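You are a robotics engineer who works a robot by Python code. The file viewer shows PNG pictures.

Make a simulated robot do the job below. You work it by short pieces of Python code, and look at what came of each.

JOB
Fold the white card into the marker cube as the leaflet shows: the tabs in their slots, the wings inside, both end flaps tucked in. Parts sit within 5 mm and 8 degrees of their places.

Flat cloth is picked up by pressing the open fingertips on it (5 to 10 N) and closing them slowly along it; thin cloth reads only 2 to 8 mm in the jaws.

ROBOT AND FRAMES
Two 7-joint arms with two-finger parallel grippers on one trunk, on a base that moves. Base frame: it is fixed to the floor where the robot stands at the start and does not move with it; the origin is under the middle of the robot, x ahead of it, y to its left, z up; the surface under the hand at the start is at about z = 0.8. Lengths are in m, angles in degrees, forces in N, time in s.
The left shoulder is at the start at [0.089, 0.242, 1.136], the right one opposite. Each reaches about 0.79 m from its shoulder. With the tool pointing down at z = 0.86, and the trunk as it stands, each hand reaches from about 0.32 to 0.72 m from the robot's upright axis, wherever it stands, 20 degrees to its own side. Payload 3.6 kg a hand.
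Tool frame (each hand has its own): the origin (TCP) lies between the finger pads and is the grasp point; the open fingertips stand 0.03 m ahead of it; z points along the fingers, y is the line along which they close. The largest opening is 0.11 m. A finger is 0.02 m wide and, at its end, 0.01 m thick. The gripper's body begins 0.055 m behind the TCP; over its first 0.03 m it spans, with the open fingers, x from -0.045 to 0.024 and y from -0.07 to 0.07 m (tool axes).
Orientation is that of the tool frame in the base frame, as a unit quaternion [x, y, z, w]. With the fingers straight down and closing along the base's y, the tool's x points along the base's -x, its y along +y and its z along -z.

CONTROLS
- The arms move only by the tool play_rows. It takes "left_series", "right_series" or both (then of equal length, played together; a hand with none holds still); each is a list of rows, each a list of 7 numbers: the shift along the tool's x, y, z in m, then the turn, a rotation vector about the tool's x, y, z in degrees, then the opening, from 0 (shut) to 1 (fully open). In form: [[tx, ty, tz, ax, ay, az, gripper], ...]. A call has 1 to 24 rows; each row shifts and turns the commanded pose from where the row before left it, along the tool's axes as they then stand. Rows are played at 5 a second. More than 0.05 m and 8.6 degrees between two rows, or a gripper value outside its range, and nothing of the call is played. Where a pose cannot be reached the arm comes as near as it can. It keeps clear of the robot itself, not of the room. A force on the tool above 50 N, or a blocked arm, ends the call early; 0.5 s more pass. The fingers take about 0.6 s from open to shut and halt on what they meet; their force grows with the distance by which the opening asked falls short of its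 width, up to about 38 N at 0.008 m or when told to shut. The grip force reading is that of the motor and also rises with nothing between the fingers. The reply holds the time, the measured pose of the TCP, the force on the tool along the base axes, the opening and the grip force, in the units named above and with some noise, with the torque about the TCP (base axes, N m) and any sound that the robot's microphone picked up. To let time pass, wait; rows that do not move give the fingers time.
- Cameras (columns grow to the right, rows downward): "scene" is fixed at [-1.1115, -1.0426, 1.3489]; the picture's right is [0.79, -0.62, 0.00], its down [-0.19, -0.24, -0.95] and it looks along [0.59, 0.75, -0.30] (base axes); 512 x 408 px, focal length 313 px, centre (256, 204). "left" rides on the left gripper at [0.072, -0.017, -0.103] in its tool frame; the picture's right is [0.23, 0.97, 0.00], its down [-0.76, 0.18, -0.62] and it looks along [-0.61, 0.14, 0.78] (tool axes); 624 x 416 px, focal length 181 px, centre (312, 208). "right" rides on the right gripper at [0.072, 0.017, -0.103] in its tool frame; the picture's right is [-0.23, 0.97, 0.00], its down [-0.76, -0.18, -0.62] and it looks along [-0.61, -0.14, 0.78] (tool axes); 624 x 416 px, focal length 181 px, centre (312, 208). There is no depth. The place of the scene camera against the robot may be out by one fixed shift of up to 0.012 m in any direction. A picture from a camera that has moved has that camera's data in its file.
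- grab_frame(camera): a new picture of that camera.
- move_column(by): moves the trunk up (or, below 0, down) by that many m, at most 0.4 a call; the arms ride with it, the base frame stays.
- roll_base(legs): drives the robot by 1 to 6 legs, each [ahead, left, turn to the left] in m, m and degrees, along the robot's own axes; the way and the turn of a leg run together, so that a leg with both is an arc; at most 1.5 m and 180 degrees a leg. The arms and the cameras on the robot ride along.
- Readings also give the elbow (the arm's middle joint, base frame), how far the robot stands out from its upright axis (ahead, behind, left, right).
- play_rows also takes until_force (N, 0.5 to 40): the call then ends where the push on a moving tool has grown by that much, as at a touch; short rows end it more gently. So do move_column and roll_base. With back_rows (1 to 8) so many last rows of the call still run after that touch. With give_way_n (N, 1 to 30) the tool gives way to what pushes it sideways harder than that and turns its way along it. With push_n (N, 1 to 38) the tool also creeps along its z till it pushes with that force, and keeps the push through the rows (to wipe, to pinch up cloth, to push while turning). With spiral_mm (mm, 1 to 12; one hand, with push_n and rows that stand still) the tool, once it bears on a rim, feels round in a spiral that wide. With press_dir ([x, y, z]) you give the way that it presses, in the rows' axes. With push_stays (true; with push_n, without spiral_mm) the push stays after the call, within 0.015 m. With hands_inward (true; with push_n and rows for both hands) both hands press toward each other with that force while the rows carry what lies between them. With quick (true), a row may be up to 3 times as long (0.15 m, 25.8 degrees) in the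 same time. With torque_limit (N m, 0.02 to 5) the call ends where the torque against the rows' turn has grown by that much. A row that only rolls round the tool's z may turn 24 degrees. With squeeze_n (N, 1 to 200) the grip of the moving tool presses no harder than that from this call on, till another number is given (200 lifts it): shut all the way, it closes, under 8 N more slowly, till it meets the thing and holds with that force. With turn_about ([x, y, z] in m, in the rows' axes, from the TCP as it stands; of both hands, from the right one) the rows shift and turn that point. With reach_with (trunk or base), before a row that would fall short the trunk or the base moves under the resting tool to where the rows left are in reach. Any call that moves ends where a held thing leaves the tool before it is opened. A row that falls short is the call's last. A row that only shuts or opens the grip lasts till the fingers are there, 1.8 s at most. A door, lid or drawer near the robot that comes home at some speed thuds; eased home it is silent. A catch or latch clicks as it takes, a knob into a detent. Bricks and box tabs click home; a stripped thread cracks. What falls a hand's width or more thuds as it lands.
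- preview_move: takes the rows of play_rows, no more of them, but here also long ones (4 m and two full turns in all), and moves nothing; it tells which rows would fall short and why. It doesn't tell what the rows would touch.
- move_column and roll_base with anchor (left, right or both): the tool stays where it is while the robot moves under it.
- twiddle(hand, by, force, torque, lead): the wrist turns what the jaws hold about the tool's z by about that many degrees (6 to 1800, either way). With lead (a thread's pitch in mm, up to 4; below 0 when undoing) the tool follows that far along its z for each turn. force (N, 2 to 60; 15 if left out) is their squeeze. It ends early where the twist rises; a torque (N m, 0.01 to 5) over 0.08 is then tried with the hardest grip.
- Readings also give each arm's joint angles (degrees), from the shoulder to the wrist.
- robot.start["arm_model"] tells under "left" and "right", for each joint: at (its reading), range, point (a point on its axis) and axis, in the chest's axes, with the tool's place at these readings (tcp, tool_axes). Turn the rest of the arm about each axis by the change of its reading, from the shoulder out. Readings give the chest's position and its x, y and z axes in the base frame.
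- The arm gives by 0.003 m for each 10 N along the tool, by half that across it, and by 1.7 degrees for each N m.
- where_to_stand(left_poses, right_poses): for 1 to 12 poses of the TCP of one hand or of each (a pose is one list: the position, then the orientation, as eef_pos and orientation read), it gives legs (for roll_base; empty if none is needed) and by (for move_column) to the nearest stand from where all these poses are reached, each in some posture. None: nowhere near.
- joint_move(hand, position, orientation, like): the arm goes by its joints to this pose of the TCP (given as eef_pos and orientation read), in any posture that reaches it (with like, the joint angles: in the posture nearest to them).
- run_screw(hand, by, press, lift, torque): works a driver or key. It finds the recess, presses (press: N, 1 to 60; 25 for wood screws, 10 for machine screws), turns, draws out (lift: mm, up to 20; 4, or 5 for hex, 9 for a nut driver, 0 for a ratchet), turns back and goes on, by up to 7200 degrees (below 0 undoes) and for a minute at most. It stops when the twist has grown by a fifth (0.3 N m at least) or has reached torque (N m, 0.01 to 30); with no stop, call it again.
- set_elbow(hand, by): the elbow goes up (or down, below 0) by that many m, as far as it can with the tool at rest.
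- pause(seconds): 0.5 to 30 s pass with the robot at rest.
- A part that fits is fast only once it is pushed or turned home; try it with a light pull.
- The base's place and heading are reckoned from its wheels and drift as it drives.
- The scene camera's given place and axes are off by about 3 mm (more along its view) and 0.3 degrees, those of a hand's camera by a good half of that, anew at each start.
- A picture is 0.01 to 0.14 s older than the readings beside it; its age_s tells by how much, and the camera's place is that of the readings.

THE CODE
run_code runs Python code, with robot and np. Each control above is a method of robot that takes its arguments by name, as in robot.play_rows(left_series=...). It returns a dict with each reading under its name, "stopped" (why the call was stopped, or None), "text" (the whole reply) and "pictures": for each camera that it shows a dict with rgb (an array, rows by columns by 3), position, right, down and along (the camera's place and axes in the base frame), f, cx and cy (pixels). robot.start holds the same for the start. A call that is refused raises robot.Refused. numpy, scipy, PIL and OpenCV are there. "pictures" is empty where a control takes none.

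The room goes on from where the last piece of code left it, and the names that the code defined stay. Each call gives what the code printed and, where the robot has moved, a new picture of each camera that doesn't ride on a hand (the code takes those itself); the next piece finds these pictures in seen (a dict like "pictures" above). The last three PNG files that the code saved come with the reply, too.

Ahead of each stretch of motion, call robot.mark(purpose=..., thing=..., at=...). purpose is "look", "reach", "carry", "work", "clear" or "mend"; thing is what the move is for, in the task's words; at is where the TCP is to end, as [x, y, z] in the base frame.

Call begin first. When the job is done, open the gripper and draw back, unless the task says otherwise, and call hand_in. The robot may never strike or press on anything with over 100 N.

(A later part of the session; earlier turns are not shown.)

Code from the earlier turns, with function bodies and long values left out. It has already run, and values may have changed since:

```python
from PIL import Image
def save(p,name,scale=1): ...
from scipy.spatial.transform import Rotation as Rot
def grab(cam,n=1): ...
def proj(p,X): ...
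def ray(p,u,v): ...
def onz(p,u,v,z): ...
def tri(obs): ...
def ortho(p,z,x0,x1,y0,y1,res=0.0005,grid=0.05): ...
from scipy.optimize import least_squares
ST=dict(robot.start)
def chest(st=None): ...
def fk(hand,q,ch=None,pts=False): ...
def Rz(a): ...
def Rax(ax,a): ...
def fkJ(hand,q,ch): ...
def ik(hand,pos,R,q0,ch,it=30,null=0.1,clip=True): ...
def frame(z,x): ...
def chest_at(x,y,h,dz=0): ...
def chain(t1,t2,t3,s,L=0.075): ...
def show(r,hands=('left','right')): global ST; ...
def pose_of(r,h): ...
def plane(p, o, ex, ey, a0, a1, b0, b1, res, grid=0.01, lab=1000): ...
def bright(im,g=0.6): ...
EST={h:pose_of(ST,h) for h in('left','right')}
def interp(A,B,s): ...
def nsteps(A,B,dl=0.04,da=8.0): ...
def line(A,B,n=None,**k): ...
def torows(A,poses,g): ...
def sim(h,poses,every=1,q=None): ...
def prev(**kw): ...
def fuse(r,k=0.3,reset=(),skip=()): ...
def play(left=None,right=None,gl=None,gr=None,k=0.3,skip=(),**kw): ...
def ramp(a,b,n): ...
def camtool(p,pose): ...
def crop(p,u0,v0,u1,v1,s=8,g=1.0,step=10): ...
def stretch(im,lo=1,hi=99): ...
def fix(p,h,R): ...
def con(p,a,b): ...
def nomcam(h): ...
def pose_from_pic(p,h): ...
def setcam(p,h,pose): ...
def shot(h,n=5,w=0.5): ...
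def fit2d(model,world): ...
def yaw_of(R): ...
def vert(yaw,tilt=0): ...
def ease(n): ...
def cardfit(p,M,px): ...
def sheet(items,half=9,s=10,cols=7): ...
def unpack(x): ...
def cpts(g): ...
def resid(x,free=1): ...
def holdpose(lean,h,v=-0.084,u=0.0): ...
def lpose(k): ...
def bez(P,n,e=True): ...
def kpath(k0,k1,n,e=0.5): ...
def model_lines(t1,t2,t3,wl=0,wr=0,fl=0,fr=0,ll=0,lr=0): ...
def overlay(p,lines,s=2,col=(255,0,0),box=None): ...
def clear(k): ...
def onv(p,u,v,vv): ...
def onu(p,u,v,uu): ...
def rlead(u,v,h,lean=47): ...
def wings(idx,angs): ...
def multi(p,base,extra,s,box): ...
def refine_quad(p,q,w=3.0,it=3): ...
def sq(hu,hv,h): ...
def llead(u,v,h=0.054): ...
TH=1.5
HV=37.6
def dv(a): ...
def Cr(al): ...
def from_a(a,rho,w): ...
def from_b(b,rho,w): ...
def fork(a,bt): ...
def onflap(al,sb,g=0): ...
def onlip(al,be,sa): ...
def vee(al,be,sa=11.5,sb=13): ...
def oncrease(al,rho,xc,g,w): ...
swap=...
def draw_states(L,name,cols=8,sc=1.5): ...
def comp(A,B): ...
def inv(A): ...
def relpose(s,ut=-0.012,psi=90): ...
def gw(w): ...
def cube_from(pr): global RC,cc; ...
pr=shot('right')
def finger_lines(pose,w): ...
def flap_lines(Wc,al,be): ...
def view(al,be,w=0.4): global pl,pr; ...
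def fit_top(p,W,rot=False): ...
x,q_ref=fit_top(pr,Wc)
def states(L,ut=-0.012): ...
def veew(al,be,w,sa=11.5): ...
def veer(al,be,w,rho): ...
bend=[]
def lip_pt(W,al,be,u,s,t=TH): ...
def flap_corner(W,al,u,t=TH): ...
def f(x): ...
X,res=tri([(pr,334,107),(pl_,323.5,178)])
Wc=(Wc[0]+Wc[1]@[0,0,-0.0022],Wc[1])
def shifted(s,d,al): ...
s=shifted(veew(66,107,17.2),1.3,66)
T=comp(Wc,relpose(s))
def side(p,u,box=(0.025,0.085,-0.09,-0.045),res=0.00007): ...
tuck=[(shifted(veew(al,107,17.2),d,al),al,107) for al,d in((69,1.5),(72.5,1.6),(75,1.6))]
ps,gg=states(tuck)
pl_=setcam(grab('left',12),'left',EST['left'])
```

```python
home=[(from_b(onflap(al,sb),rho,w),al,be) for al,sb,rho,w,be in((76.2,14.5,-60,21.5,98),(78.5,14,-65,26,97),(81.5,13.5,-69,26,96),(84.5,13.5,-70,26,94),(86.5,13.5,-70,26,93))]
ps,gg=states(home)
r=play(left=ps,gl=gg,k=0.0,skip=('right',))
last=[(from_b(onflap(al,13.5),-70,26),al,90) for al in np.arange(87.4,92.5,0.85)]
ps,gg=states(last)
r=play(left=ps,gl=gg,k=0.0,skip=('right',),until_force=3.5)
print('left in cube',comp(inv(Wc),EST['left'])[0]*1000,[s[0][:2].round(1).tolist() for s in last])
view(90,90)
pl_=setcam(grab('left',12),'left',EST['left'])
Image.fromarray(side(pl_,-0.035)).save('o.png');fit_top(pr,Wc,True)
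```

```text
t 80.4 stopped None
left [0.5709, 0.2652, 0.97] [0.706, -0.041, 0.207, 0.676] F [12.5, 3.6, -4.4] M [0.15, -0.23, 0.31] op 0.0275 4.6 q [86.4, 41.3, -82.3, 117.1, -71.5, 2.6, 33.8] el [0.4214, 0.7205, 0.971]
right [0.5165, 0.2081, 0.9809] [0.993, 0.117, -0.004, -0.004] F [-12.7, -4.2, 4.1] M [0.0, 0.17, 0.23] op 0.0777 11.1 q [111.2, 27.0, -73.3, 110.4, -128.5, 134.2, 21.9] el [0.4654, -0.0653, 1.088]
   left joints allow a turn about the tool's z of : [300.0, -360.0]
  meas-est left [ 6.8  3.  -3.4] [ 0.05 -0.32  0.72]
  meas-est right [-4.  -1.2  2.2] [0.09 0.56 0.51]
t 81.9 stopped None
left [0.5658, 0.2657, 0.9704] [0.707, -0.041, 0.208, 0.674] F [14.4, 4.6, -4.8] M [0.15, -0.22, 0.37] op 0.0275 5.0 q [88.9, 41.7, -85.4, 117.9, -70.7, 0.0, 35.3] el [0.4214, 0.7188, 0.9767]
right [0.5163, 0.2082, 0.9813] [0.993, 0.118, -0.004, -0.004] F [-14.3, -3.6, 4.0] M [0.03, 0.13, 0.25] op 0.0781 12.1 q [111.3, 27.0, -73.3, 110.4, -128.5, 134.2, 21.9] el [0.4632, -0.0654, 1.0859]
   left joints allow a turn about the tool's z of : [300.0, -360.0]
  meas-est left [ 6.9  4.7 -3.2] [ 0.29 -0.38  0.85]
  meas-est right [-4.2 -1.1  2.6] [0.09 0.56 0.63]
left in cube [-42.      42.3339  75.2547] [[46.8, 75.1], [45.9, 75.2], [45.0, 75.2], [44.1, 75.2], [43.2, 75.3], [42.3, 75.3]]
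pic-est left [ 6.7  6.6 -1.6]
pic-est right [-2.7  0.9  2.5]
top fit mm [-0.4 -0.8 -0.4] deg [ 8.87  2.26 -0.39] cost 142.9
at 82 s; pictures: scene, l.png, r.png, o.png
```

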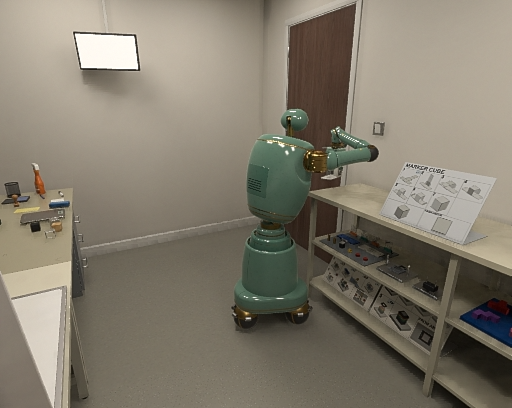

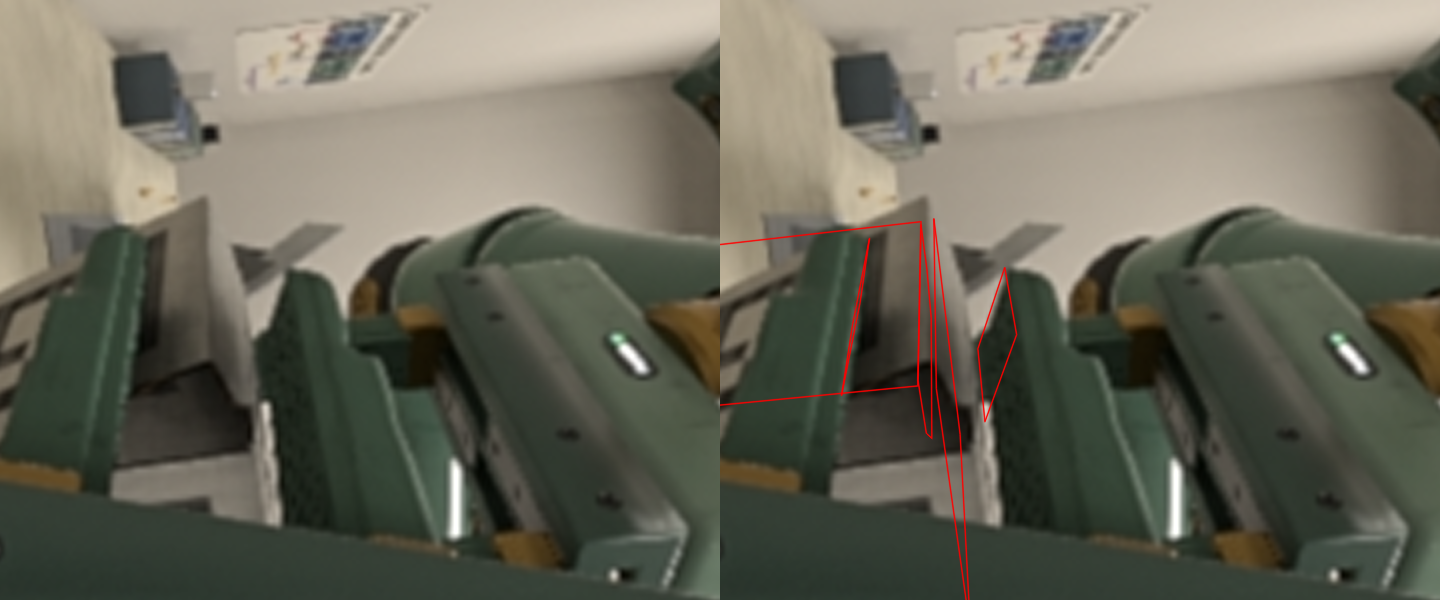

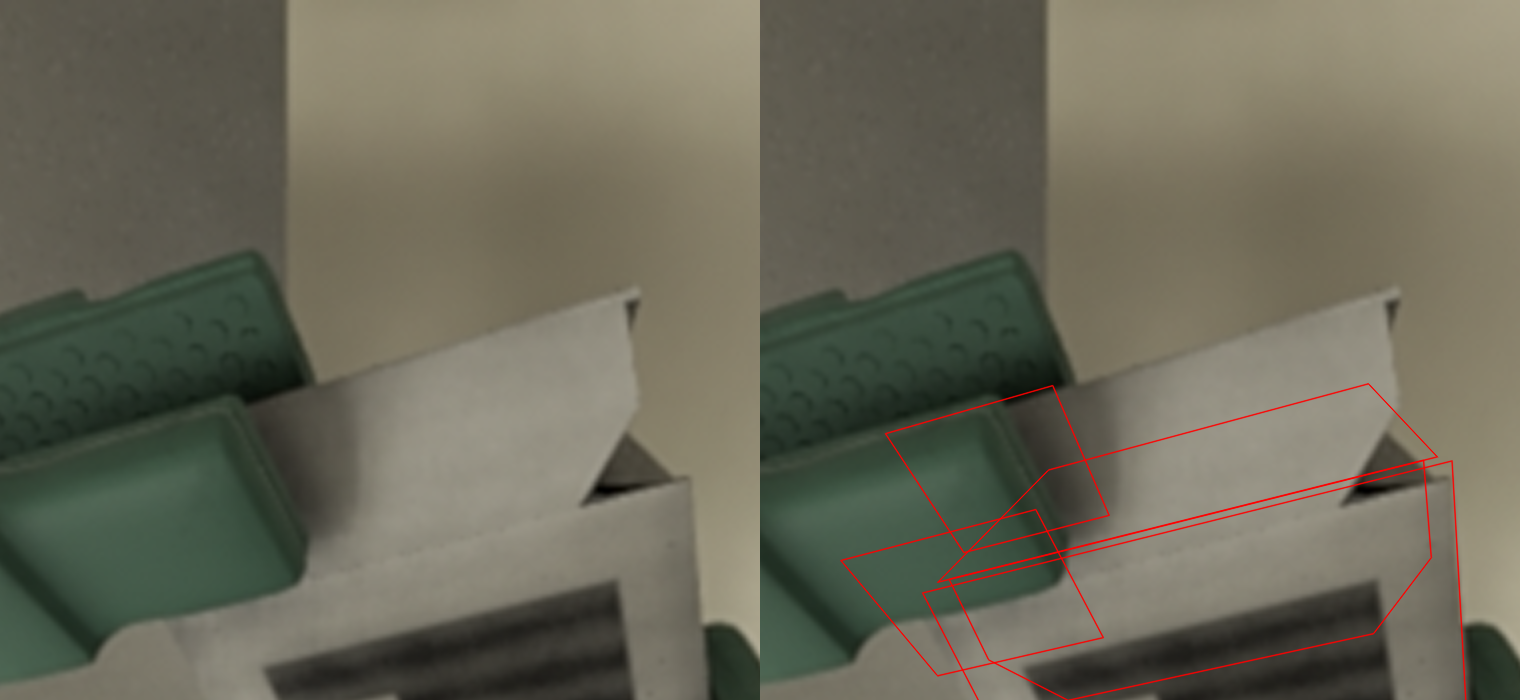

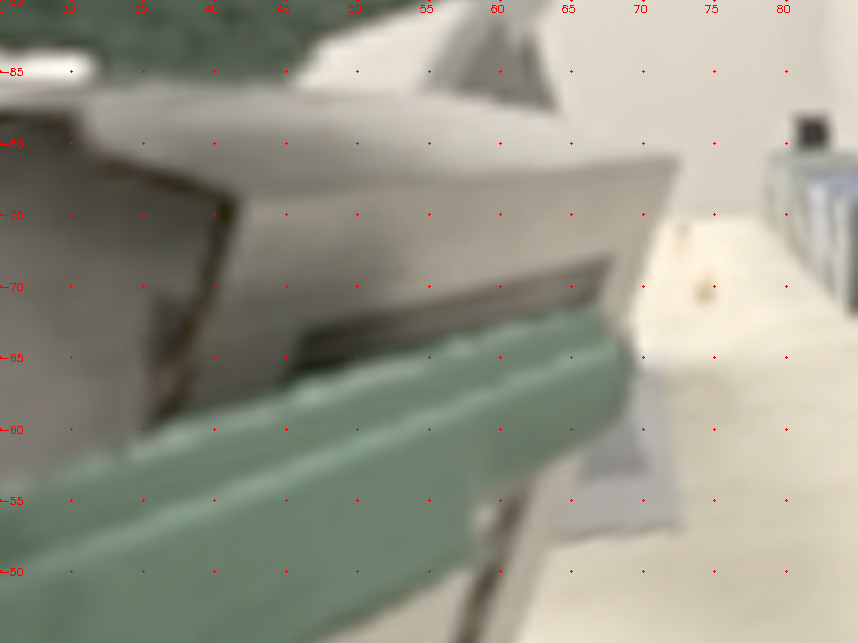

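```python
T=comp(Wc,relpose([55.5,73.5,-70,26]))
robot.mark(purpose='mend',thing='first end flap: ease off the jammed lip',at=[float(v) for v in T[0]])
r=play(left=line(EST['left'],T,4),k=0.3,skip=('right',))
pr=shot('right',w=0)
def fit_cube(p,W,q0=None):
    q=refine_quad(p,proj(p,W[0]+sq(0.0267,0.0267,0.0765)@W[1].T) if q0 is None else q0,w=4.0);q=refine_quad(p,q,w=2.0)
    def pose(x):
        R=W[1]@Rot.from_rotvec(x[3:]).as_matrix();return W[0]+W[1]@(x[:3]+[0,0,0.0765])-R@[0,0,0.0765],R
    def f(x):
        P=pose(x);return np.r_[((proj(p,P[0]+sq(0.0267,0.0267,0.0765)@P[1].T)-q)/0.25).ravel(),x[3]/0.3,x[4:]/0.01]
    s=least_squares(f,np.zeros(6));print('top fit mm',(s.x[:3]*1000).round(1),'deg',np.degrees(s.x[3:]).round(2),'cost',round(s.cost,1));return pose(s.x),q
Wn,qn=fit_cube(pr,Wc,q_ref+[[0,4],[0,4],[0,2],[0,2]])
pl=shot('left',w=0)
overlay(pr,flap_lines(Wn,72,88)+[Wn[0]+sq(0.0267,0.0267,0.0765)@Wn[1].T],4,box=(180,20,420,260)).save('r.png');overlay(pl,flap_lines(Wn,72,88),5,box=(200,130,420,280)).save('l.png')
```

```text
t 83.2 stopped None
left [0.5721, 0.2645, 0.97] [0.706, -0.044, 0.201, 0.677] F [2.3, 1.5, -1.2] M [0.1, -0.01, 0.08] op 0.0268 1.2 q [82.5, 40.4, -77.4, 116.0, -71.4, 7.1, 30.2] el [0.4156, 0.7173, 0.9556]
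right [0.5207, 0.2094, 0.9801] [0.994, 0.113, 0.002, -0.003] F [-1.7, -0.8, 1.1] M [0.01, -0.04, 0.0] op 0.0775 11.2 q [111.2, 26.9, -73.4, 110.1, -129.1, 133.9, 22.2] el [0.4669, -0.064, 1.088]
   left joints allow a turn about the tool's z of : [210.0, -290.0]
  meas-est left [ 0.4  0.6 -1.9] [ 0.07 -0.06 -0.01]
  meas-est right [0.2 0.1 1.4] [ 0.05 -0.13  0.04]
top fit mm [-0.1 -2.2  3.2] deg [-1.59  0.11  1.08] cost 2.2
at 83 s; pictures: scene, r.png, l.png
```

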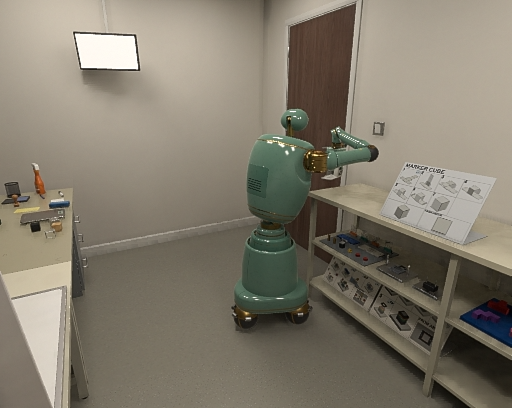

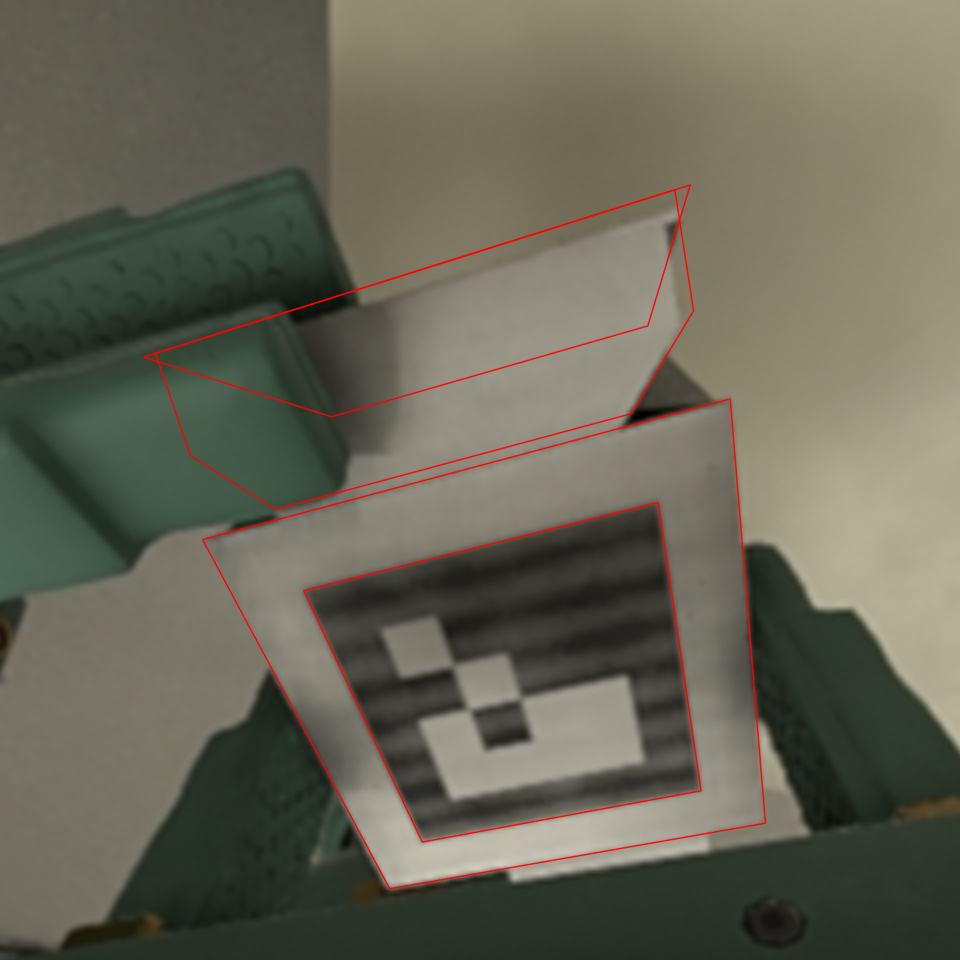

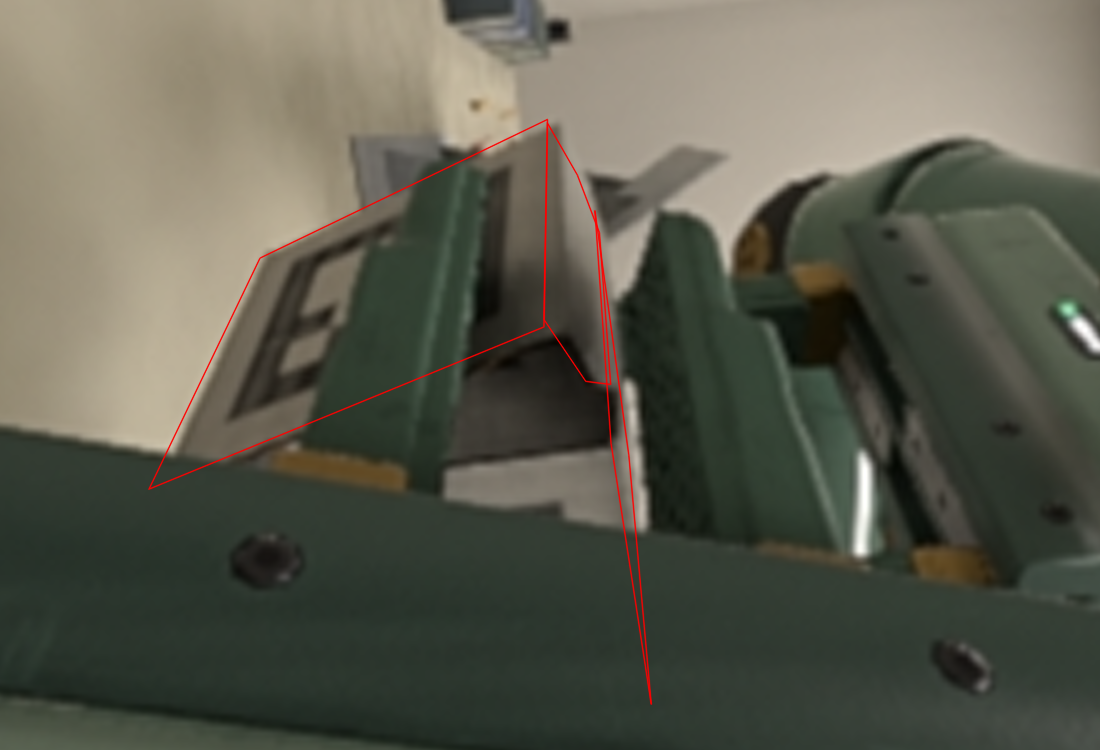

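```python
pl_=setcam(grab('left',12),'left',(np.zeros(3),np.eye(3)))
Image.fromarray(crop(con(pl_,0,200),280,145,345,240,10,0.6)).save('o.png')
def crease_in_tool(near,far,p=None):
    p=p or pl_
    s=least_squares(lambda x:(proj(p,[x/1000,(x+[0,0,72.6])/1000])-[near,far]).ravel(),np.array([0,0,5.]))
    print('crease (tool x,y,z near)',s.x.round(1),s.fun.round(1));return s.x
crease_in_tool((311.5,197.3),(312,154.6))
print('earlier, 85 deg');crease_in_tool((312.3,199),(312,158.5))
print('earlier, 101 deg');crease_in_tool((260+222/4,105+372/4),(260+216/4,105+211/4))
print('earlier, tucked');crease_in_tool((260+229/4,105+366/4),(260+219/4,105+206/4))
print('earlier, 50/50');crease_in_tool((260+184/4,105+379/4),(260+190/4,105+220/4))
def plan_crease(s,al): 
    d=Cr(al)+TH*dv(al-90)+0.5*dv(al)-s[:2];return np.array([d@dv(s[2]+90),-d@dv(s[2])]).round(1)
print(plan_crease(bend[-1][0],65),plan_crease(shifted(veew(66,107,17.2),1.3,66),66),plan_crease(tuck[-1][0],75),plan_crease(swap[-1][0],50))
```

```text
crease (tool x,y,z near) [ 4.6 -0.9 -2.8] [ 0.2  0.  -0.2 -0. ]
earlier, 85 deg
crease (tool x,y,z near) [-3.   1.3  6.2] [-0.1  0.   0.1 -0. ]
earlier, 101 deg
crease (tool x,y,z near) [-1.8  3.3  6.5] [-0.2  0.   0.3 -0. ]
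earlier, tucked
crease (tool x,y,z near) [-0.1  4.   6.3] [-0.4  0.   0.6 -0. ]
earlier, 50/50
crease (tool x,y,z near) [-7.2 -2.7  9.7] [-0.1 -0.   0.2  0. ]
[0.4 0.5] [1.3 1.3] [1.6 1.5] [-4.5 -2.2]
at 83 s; pictures: o.png
```

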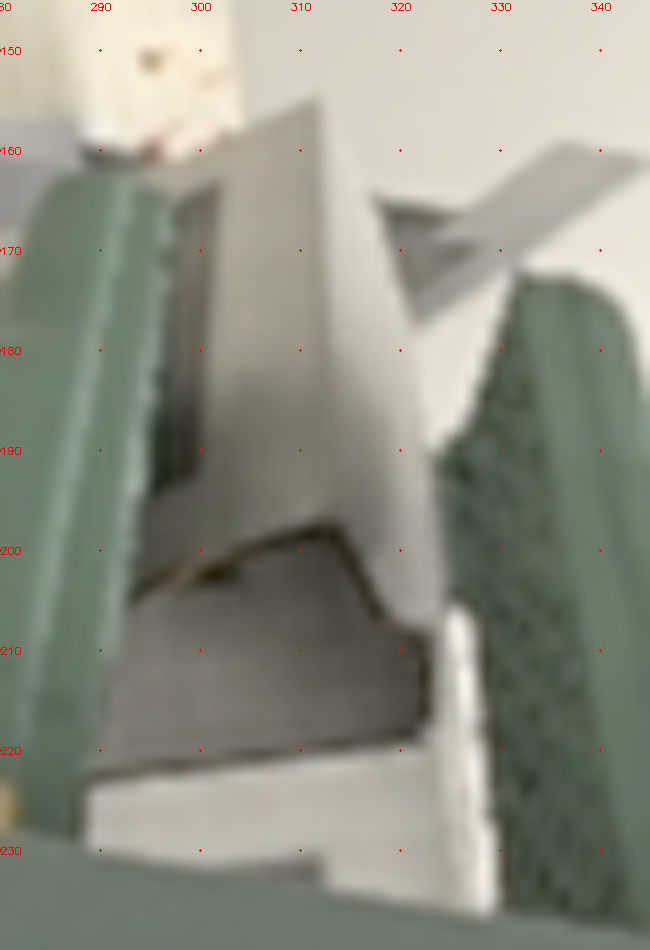

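```python
def tool_xy(uv,z,p=None):
    p=p or pl_
    d=ray(p,*uv);return ((p['position']+d*(z/1000-p['position'][2])/d[2])*1000)[:2]
def to_vh(xy,s): return s[:2]+xy[0]*dv(s[2]+90)-xy[1]*dv(s[2])
def cur_state():
    T=comp(inv(Wc),EST['left']);x=T[1][:,0];return np.array([T[0][1]*1000,T[0][2]*1000,np.degrees(np.arctan2(x[2],x[1]))-90,ST['left_opening']*1000])
s=cur_state();print(s,comp(inv(Wc),EST['left'])[0][0])
for dz in(0,-2):
  for n,uv,z in(('crease',(312.7,197),6),('flap',(293,204.5),6),('top inner corner',(323,219.5),4.8),('wall edge',(289,223.5),4),('tip',(323,208),17.3),('chamfer',(318.3,207.5),7.8),('crease far',(312,154.6),78.6)):
    xy=tool_xy(uv,z+dz);print(dz,n,xy.round(1),to_vh(xy,s).round(1))
print('a',to_vh([-10,s[3]/2],s),'b',to_vh([-10,-s[3]/2],s))
print('right cam top edge',[ (Wc[1].T@(Wn[0]+Wn[1]@[u,0.0375,0.075]-Wc[0])*1000).round(1) for u in(-0.0375,0.0375)])
```

```text
[ 55.6417  72.9373 -69.9779  26.8   ] -0.04214243551956054
0 crease [-1.   1.2] [54.3 73.7]
0 flap [-11.  -11.6] [49.3 58.2]
0 top inner corner [-19.5  13.9] [32.6 79.3]
0 wall edge [-29.1 -11.7] [32.3 52. ]
0 tip [-17.7  14. ] [34.2 80. ]
0 chamfer [-10.9   7.9] [42.7 76.7]
0 crease far [1.2 0.1] [56.7 73.5]
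-2 crease [0.3 0.8] [55.7 73.8]
-2 flap [ -9.5 -11.7] [50.7 58.7]
-2 top inner corner [-17.7  13.3] [34.4 79.4]
-2 wall edge [-27.2 -11.8] [34.1 52.6]
-2 tip [-16.2  13.5] [35.8 80.1]
-2 chamfer [-9.3  7.5] [44.3 76.8]
-2 crease far [ 2.  -0.1] [57.5 73.6]
a [41.6581 82.1036] b [50.834  56.9234]
right cam top edge [array([-38.3,  34.5,  77.2]), array([36.7, 35.9, 77.1])]
at 83 s; pictures: none, as the robot has not moved
```

```python
Wc=(Wc[0]+Wc[1]@[0,-0.0026,0.0008],Wc[1])
def V2(al,d=1.3): return shifted(veew(al,106,17.2,7.5),d,al)
s0=cur_state();s1=V2(71.5);print(s0,s1)
L=[s0+[2.2,-0.5,0,0],s0+(s1-s0)*0.45+[1,0,0,0],s0+(s1-s0)*0.8,s1,s1]
robot.mark(purpose='mend',thing='first end flap: tuck its lip in again',at=[float(v) for v in comp(Wc,relpose(V2(80)))[0]])
r=play(left=[comp(Wc,relpose(s)) for s in L],gl=[gw(26),gw(26),gw(21.5),gw(17.2),gw(17.2)],k=0.0,skip=('right',))
def look(al,be):
    global pl_,pr
    pl_=setcam(grab('left',12),'left',(np.zeros(3),np.eye(3)));pr=shot('right',w=0)
    a=crop(con(pl_,0,200),280,145,345,240,10,0.6);b=crop(pr,190,30,380,220,5,1,20)
    Image.fromarray(np.hstack([a,b])).save('o.png')
look(72,104)
```

```text
[ 58.2417  72.1373 -69.9779  26.8   ] [ 64.6898  63.8941 -76.4674  17.2   ]
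t 84.3 stopped None
left [0.5777, 0.2653, 0.9624] [0.707, -0.003, 0.162, 0.688] F [0.8, 0.7, 1.7] M [0.0, 0.06, -0.01] op 0.018 0.4 q [78.5, 39.3, -73.6, 114.0, -68.1, 10.4, 29.3] el [0.4155, 0.7109, 0.943]
right [0.5189, 0.2097, 0.979] [0.994, 0.114, -0.001, -0.002] F [-1.4, -0.2, -1.4] M [-0.11, 0.07, 0.03] op 0.0775 11.1 q [111.1, 26.8, -73.6, 109.9, -129.0, 133.9, 22.0] el [0.4669, -0.064, 1.088]
   left joints allow a turn about the tool's z of : [210.0, -280.0]
  meas-est left [-0.5 -0.1 -0.7] [-0.04  0.06  0.02]
  meas-est right [-1.6  0.4  0.3] [-0.1   0.2   0.16]
at 84 s; pictures: scene, o.png
```

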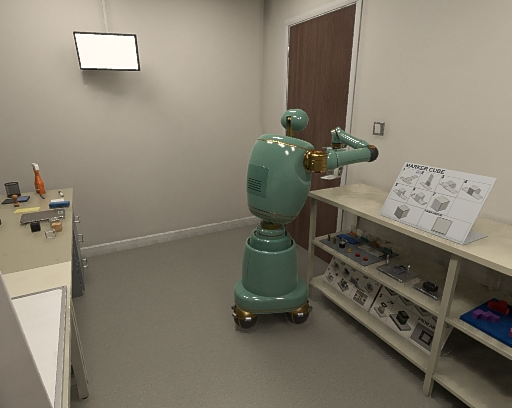

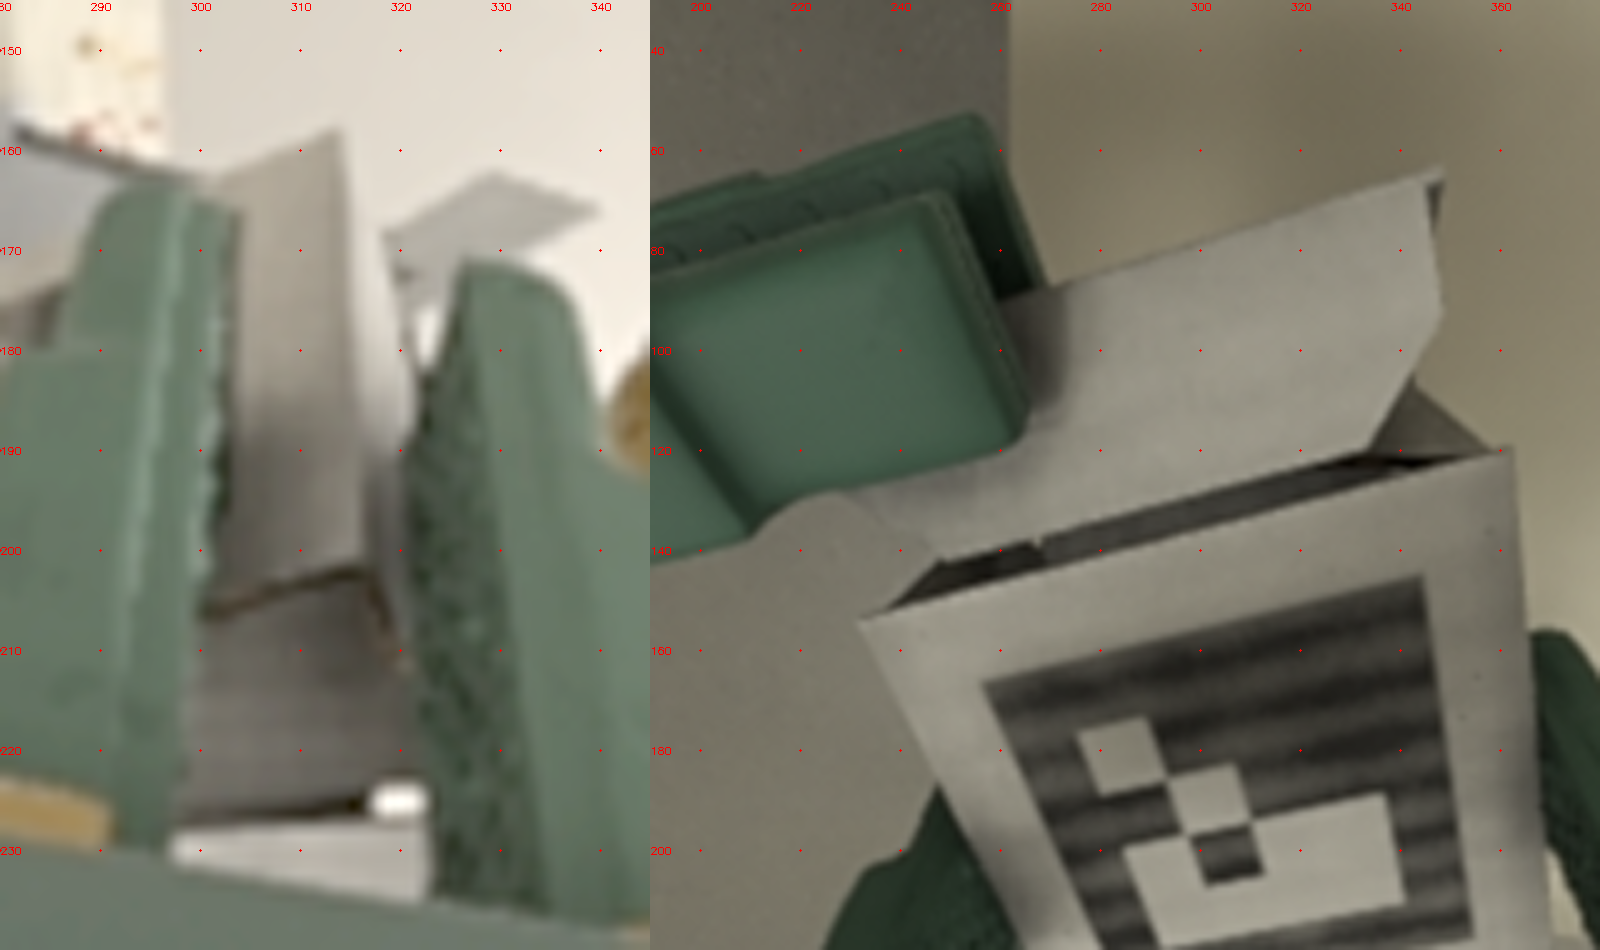

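```python
def measure(crease,flap,lip,z=5.5):
    s=cur_state();c=to_vh(tool_xy(crease,z),s);f=to_vh(tool_xy(flap,z),s);l=to_vh(tool_xy(lip[1],z+1.8),s);l0=to_vh(tool_xy(lip[0],z+1.8),s)
    al=np.degrees(np.arctan2(*(c-f)[::-1]));ld=np.degrees(np.arctan2(*(l-l0)[::-1]))%360;b=to_vh([-10,-s[3]/2],s);a=to_vh([-10,s[3]/2],s)
    tip=c+22.3*dv(ld)
    print('crease',c.round(1),'radius',np.hypot(c[0]-HV,c[1]).round(1),'flap dir',al.round(1),'by pos',np.degrees(np.arctan2(c[1],c[0]-HV-0.7)).round(1),'lip dir',ld.round(1),'tip',tip.round(1),'tip r - crease r',(np.hypot(tip[0]-HV,tip[1])-np.hypot(c[0]-HV,c[1])).round(1),'gap b',((b-c)@dv(al-90)-0.75).round(1),'sa',((a-c)@dv(ld)).round(1))
measure((316.3,202.2),(301,206.2),((317,203.3),(320,211.3)))
s=cur_state();print('wall',to_vh(tool_xy((298,227.3),4.3),s),to_vh(tool_xy((316,225.3),4.3),s))
```

```text
crease [59.1 67.4] radius 70.8 flap dir 72.3 by pos 72.9 lip dir 162.8 tip [37.8 74. ] tip r - crease r 3.3 gap b 1.8 sa 6.8
wall [34.5333 52.6489] [36.6964 67.3368]
at 84 s; pictures: none, as the robot has not moved
```

```python
r=play(left=line(EST['left'],comp(Wc,relpose(V2(71.8,3.7))),2),k=0.0,skip=('right',))
look(72,104)
```

```text
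t 85.1 stopped None
left [0.577, 0.2653, 0.9607] [0.707, -0.003, 0.162, 0.688] F [2.1, -1.6, 2.2] M [-0.03, 0.05, 0.02] op 0.018 1.0 q [78.6, 39.5, -74.0, 114.3, -68.3, 9.9, 29.6] el [0.4128, 0.7144, 0.9398]
right [0.5188, 0.2097, 0.9789] [0.993, 0.114, -0.001, -0.002] F [-0.6, 0.0, -2.4] M [-0.08, 0.13, 0.11] op 0.0775 11.4 q [111.1, 26.8, -73.6, 109.9, -129.0, 133.9, 22.0] el [0.4669, -0.064, 1.088]
   left joints allow a turn about the tool's z of : [210.0, -280.0]
  meas-est left [-0.1  0.1 -0.2] [-0.1   0.35  0.02]
  meas-est right [-1.7  0.4  0.2] [-0.1   0.2   0.17]
at 85 s; pictures: scene, o.png
```

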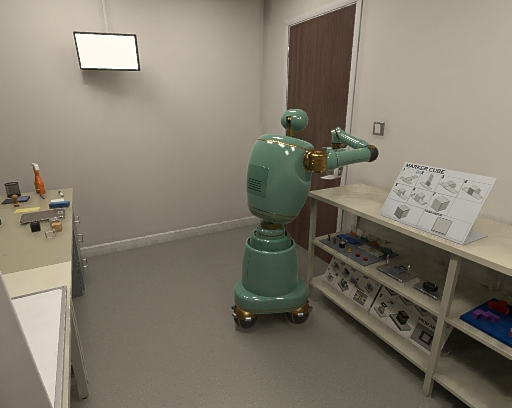

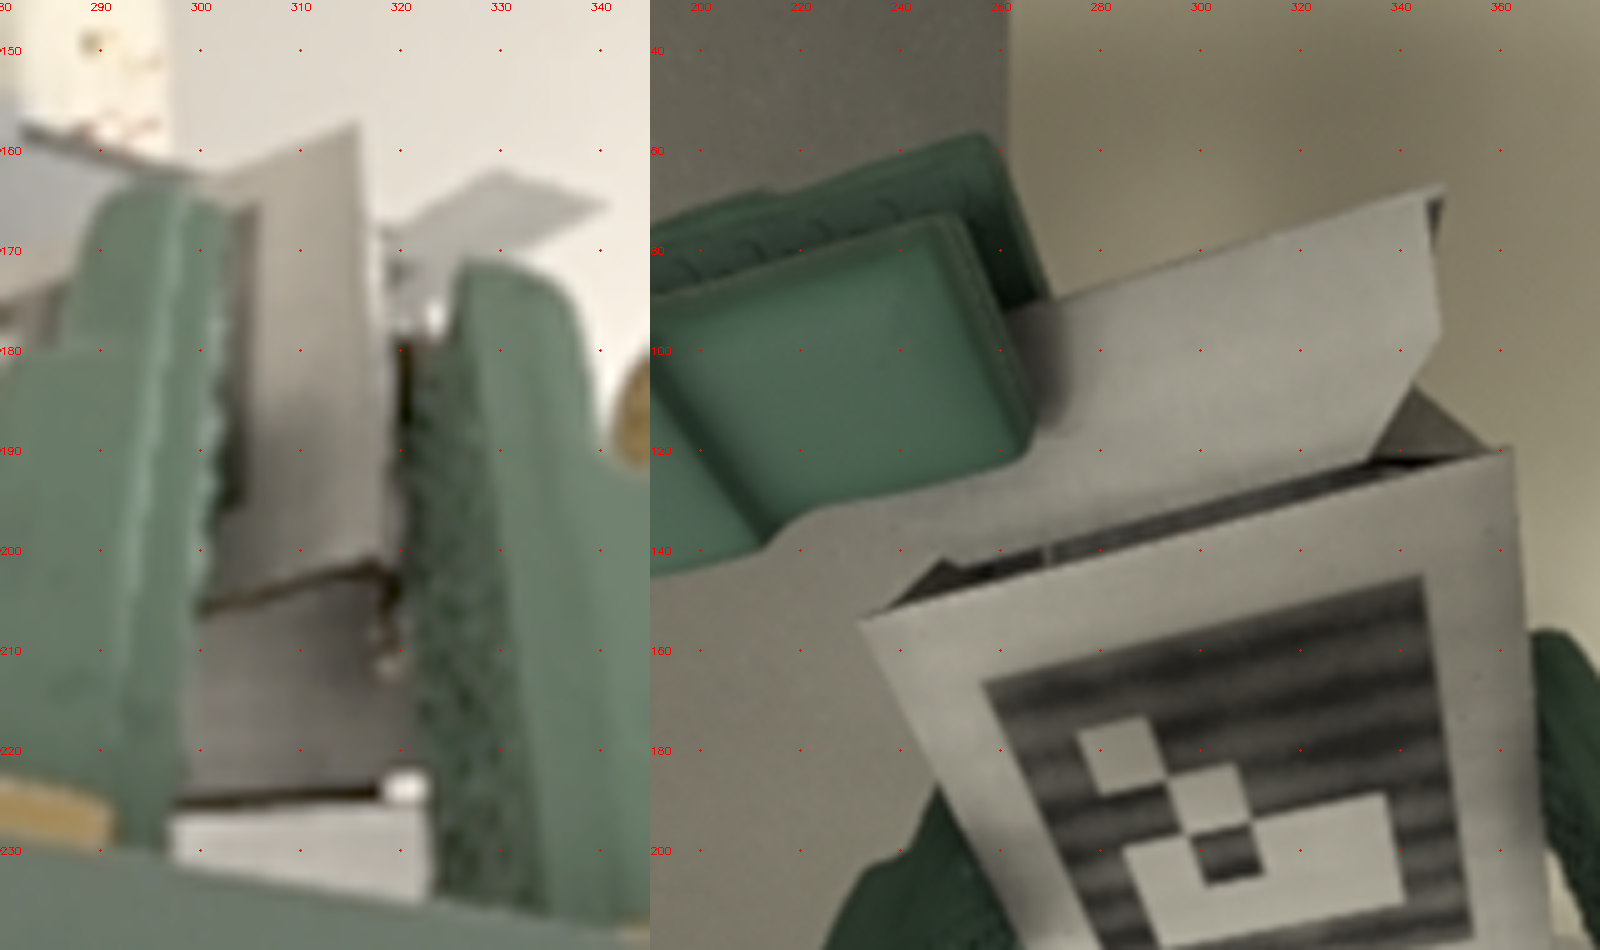

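```python
measure((318,201.8),(301,205.8),((318.3,203),(318.9,211.3)))
r=play(left=[comp(Wc,relpose(V2(al,d))) for al,d in((73.8,3.6),(76,3.5),(78,3.3),(80,2.9))],k=0.0,skip=('right',),until_force=4.5)
look(81,104)
```

```text
crease [58.3 66.5] radius 69.7 flap dir 74.3 by pos 73.2 lip dir 176.1 tip [36.1 68. ] tip r - crease r -1.6 gap b 1.3 sa 6.7
t 86.5 stopped None
left [0.568, 0.2635, 0.9657] [0.704, -0.055, 0.214, 0.675] F [0.6, 0.0, 2.0] M [-0.03, -0.02, 0.01] op 0.0172 0.3 q [82.2, 40.4, -78.3, 116.5, -72.3, 5.7, 29.1] el [0.4173, 0.7171, 0.9535]
right [0.5191, 0.2095, 0.9792] [0.994, 0.113, 0.0, -0.002] F [-0.6, -0.4, -1.7] M [-0.07, 0.05, 0.01] op 0.0775 11.0 q [111.2, 26.8, -73.6, 109.9, -129.1, 133.9, 22.1] el [0.4669, -0.064, 1.088]
   left joints allow a turn about the tool's z of : [210.0, -290.0]
  meas-est left [-0.4  0.3  0.9] [-0.19 -0.04  0.14]
  meas-est right [-1.4  0.2  0.5] [-0.09  0.08  0.04]
at 87 s; pictures: scene, o.png
```

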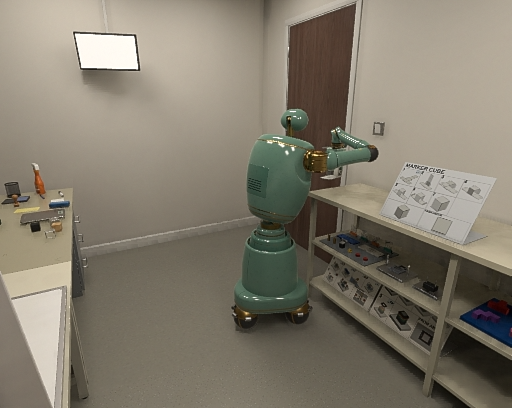

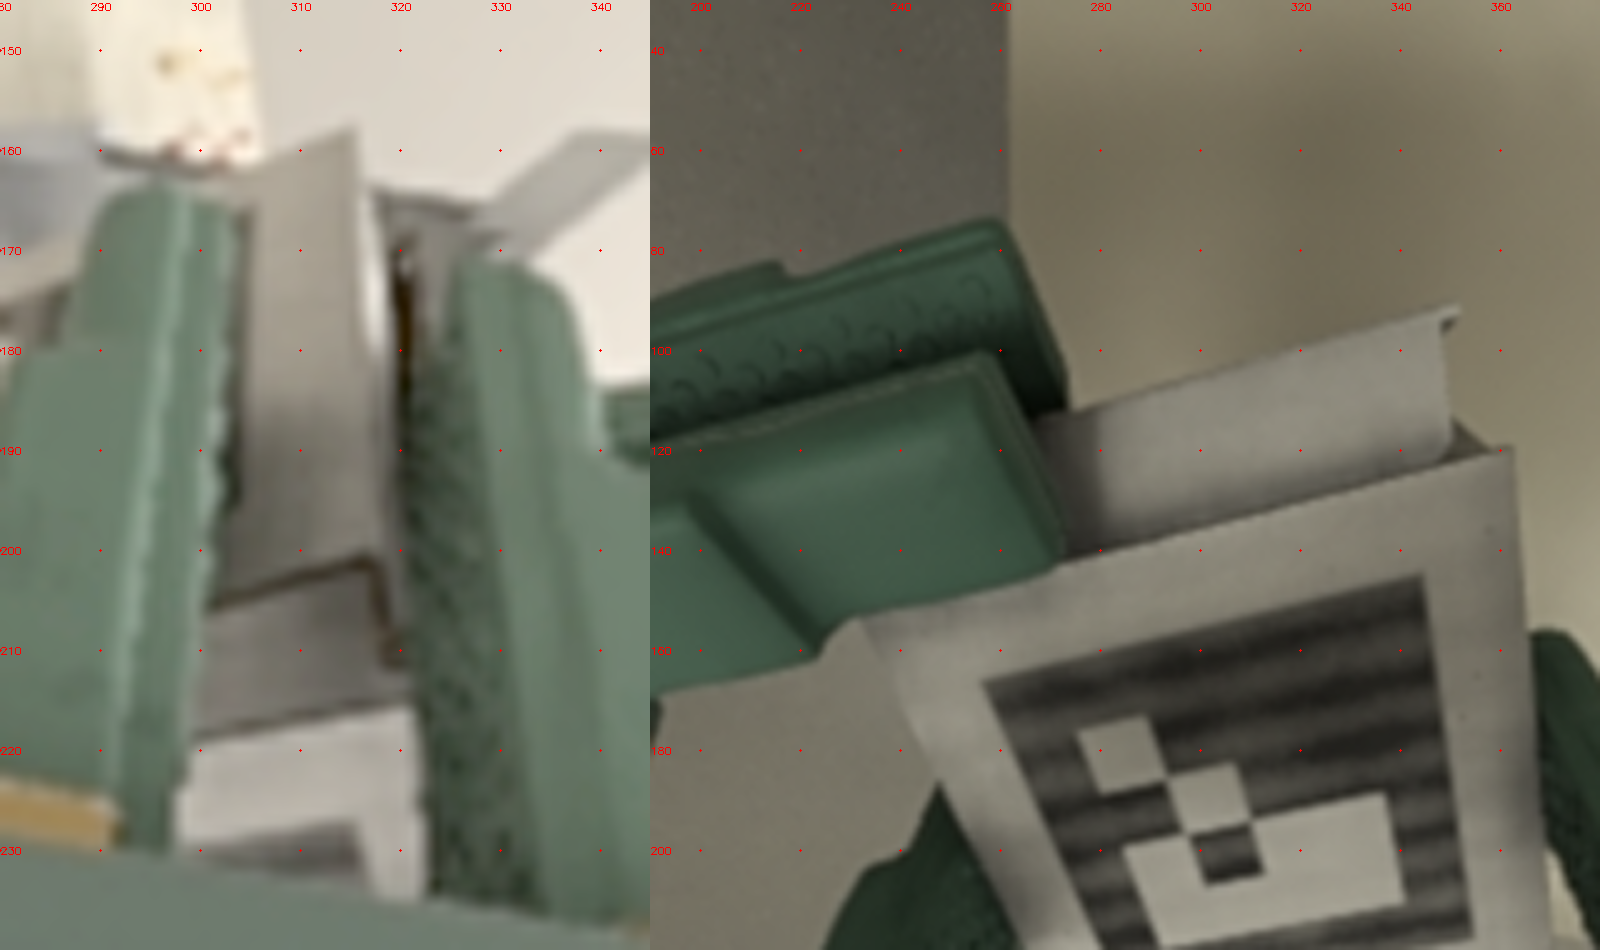

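```python
print(cur_state())
home=[(from_b(onflap(al,sb),rho,17.2),al,90) for al,sb,rho in((80.7,14.5,-70),(81.5,10.5,-73),(83.3,9,-75),(85.5,9,-75),(87.2,9,-75),(88.3,9,-75),(89.2,9,-75),(90,9,-75),(90.8,9,-75),(91.6,9,-75),(92.4,9,-75))]
ps,gg=states(home)
robot.mark(purpose='work',thing='first end flap: push it home',at=[float(v) for v in ps[-3][0]])
r=play(left=ps,k=0.0,skip=('right',),until_force=4)
print(cur_state());look(90,90)
```

```text
[ 54.6703  65.6207 -67.9674  17.2   ]
t 89.1 stopped None
left [0.5585, 0.2621, 0.9737] [0.707, -0.012, 0.175, 0.685] F [2.7, 0.3, -0.4] M [0.01, -0.02, 0.08] op 0.0173 0.2 q [91.4, 41.7, -88.0, 119.2, -66.5, -2.4, 38.6] el [0.425, 0.7227, 0.9869]
right [0.5197, 0.2103, 0.9798] [0.993, 0.115, 0.001, -0.003] F [-2.1, -0.2, 0.1] M [0.06, 0.04, 0.02] op 0.0775 10.8 q [111.1, 26.9, -73.4, 110.1, -129.0, 133.9, 22.1] el [0.4669, -0.064, 1.088]
   left joints allow a turn about the tool's z of : [260.0, -290.0]
  meas-est left [ 0.6  1.4 -0.5] [ 0.03 -0.27  0.37]
  meas-est right [-0.8  1.   1.1] [ 0.04 -0.02  0.28]
[ 43.8479  75.0017 -75.      17.3   ]
at 89 s; pictures: scene, o.png
```

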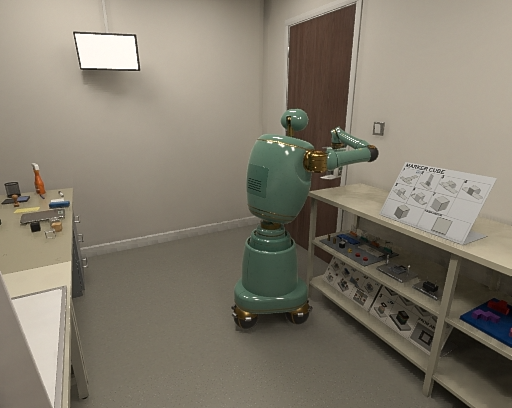

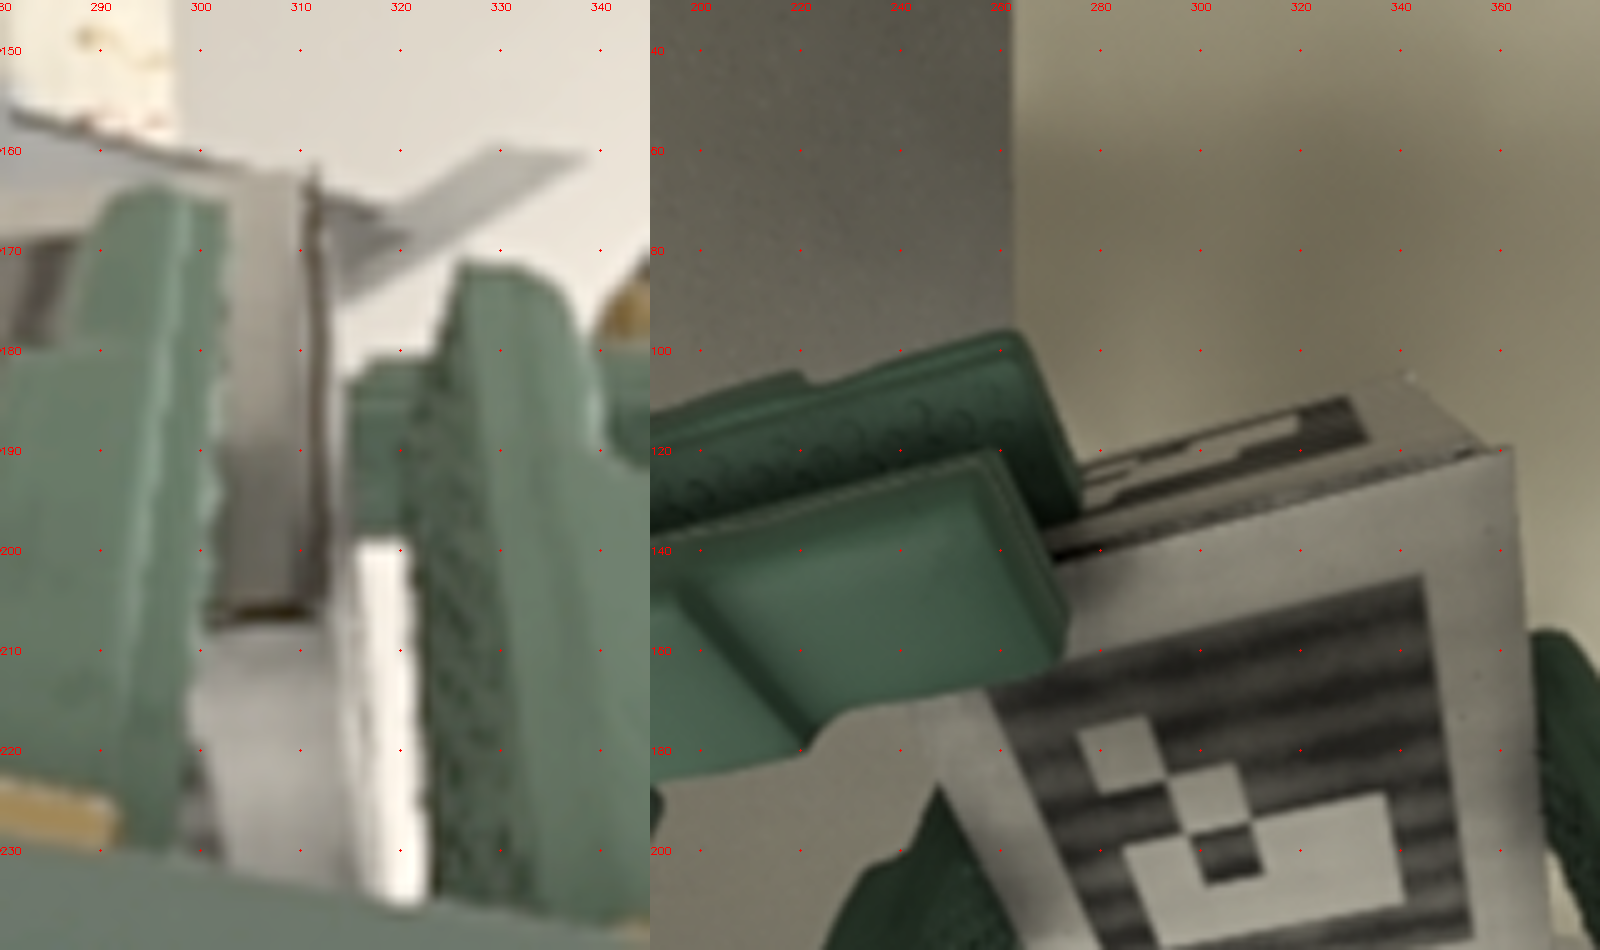

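```python
s=cur_state()
r=play(left=[comp(Wc,relpose(s+[-d,0,0,0])) for d in(0.8,1.6)],k=0.0,skip=('right',),until_force=3)
print(cur_state());look(90,90);pr_home=pr
```

```text
t 89.7 stopped None
left [0.557, 0.261, 0.975] [0.707, -0.012, 0.175, 0.685] F [3.5, 0.7, -0.5] M [0.01, -0.03, 0.13] op 0.0172 0.7 q [92.2, 41.7, -89.0, 119.5, -66.0, -3.3, 38.8] el [0.4277, 0.7232, 0.9922]
right [0.5196, 0.21, 0.9798] [0.993, 0.115, 0.0, -0.003] F [-2.8, -1.2, 0.8] M [-0.01, 0.04, 0.05] op 0.0775 11.2 q [111.1, 26.9, -73.4, 110.1, -129.0, 133.9, 22.1] el [0.4669, -0.064, 1.088]
   left joints allow a turn about the tool's z of : [260.0, -280.0]
  meas-est left [0.7 0.6 0.8] [ 0.03 -0.27  0.37]
  meas-est right [-0.9  0.7  1.1] [0.03 0.1  0.28]
[ 42.2479  75.0017 -75.      17.2   ]
at 90 s; pictures: scene, o.png
```

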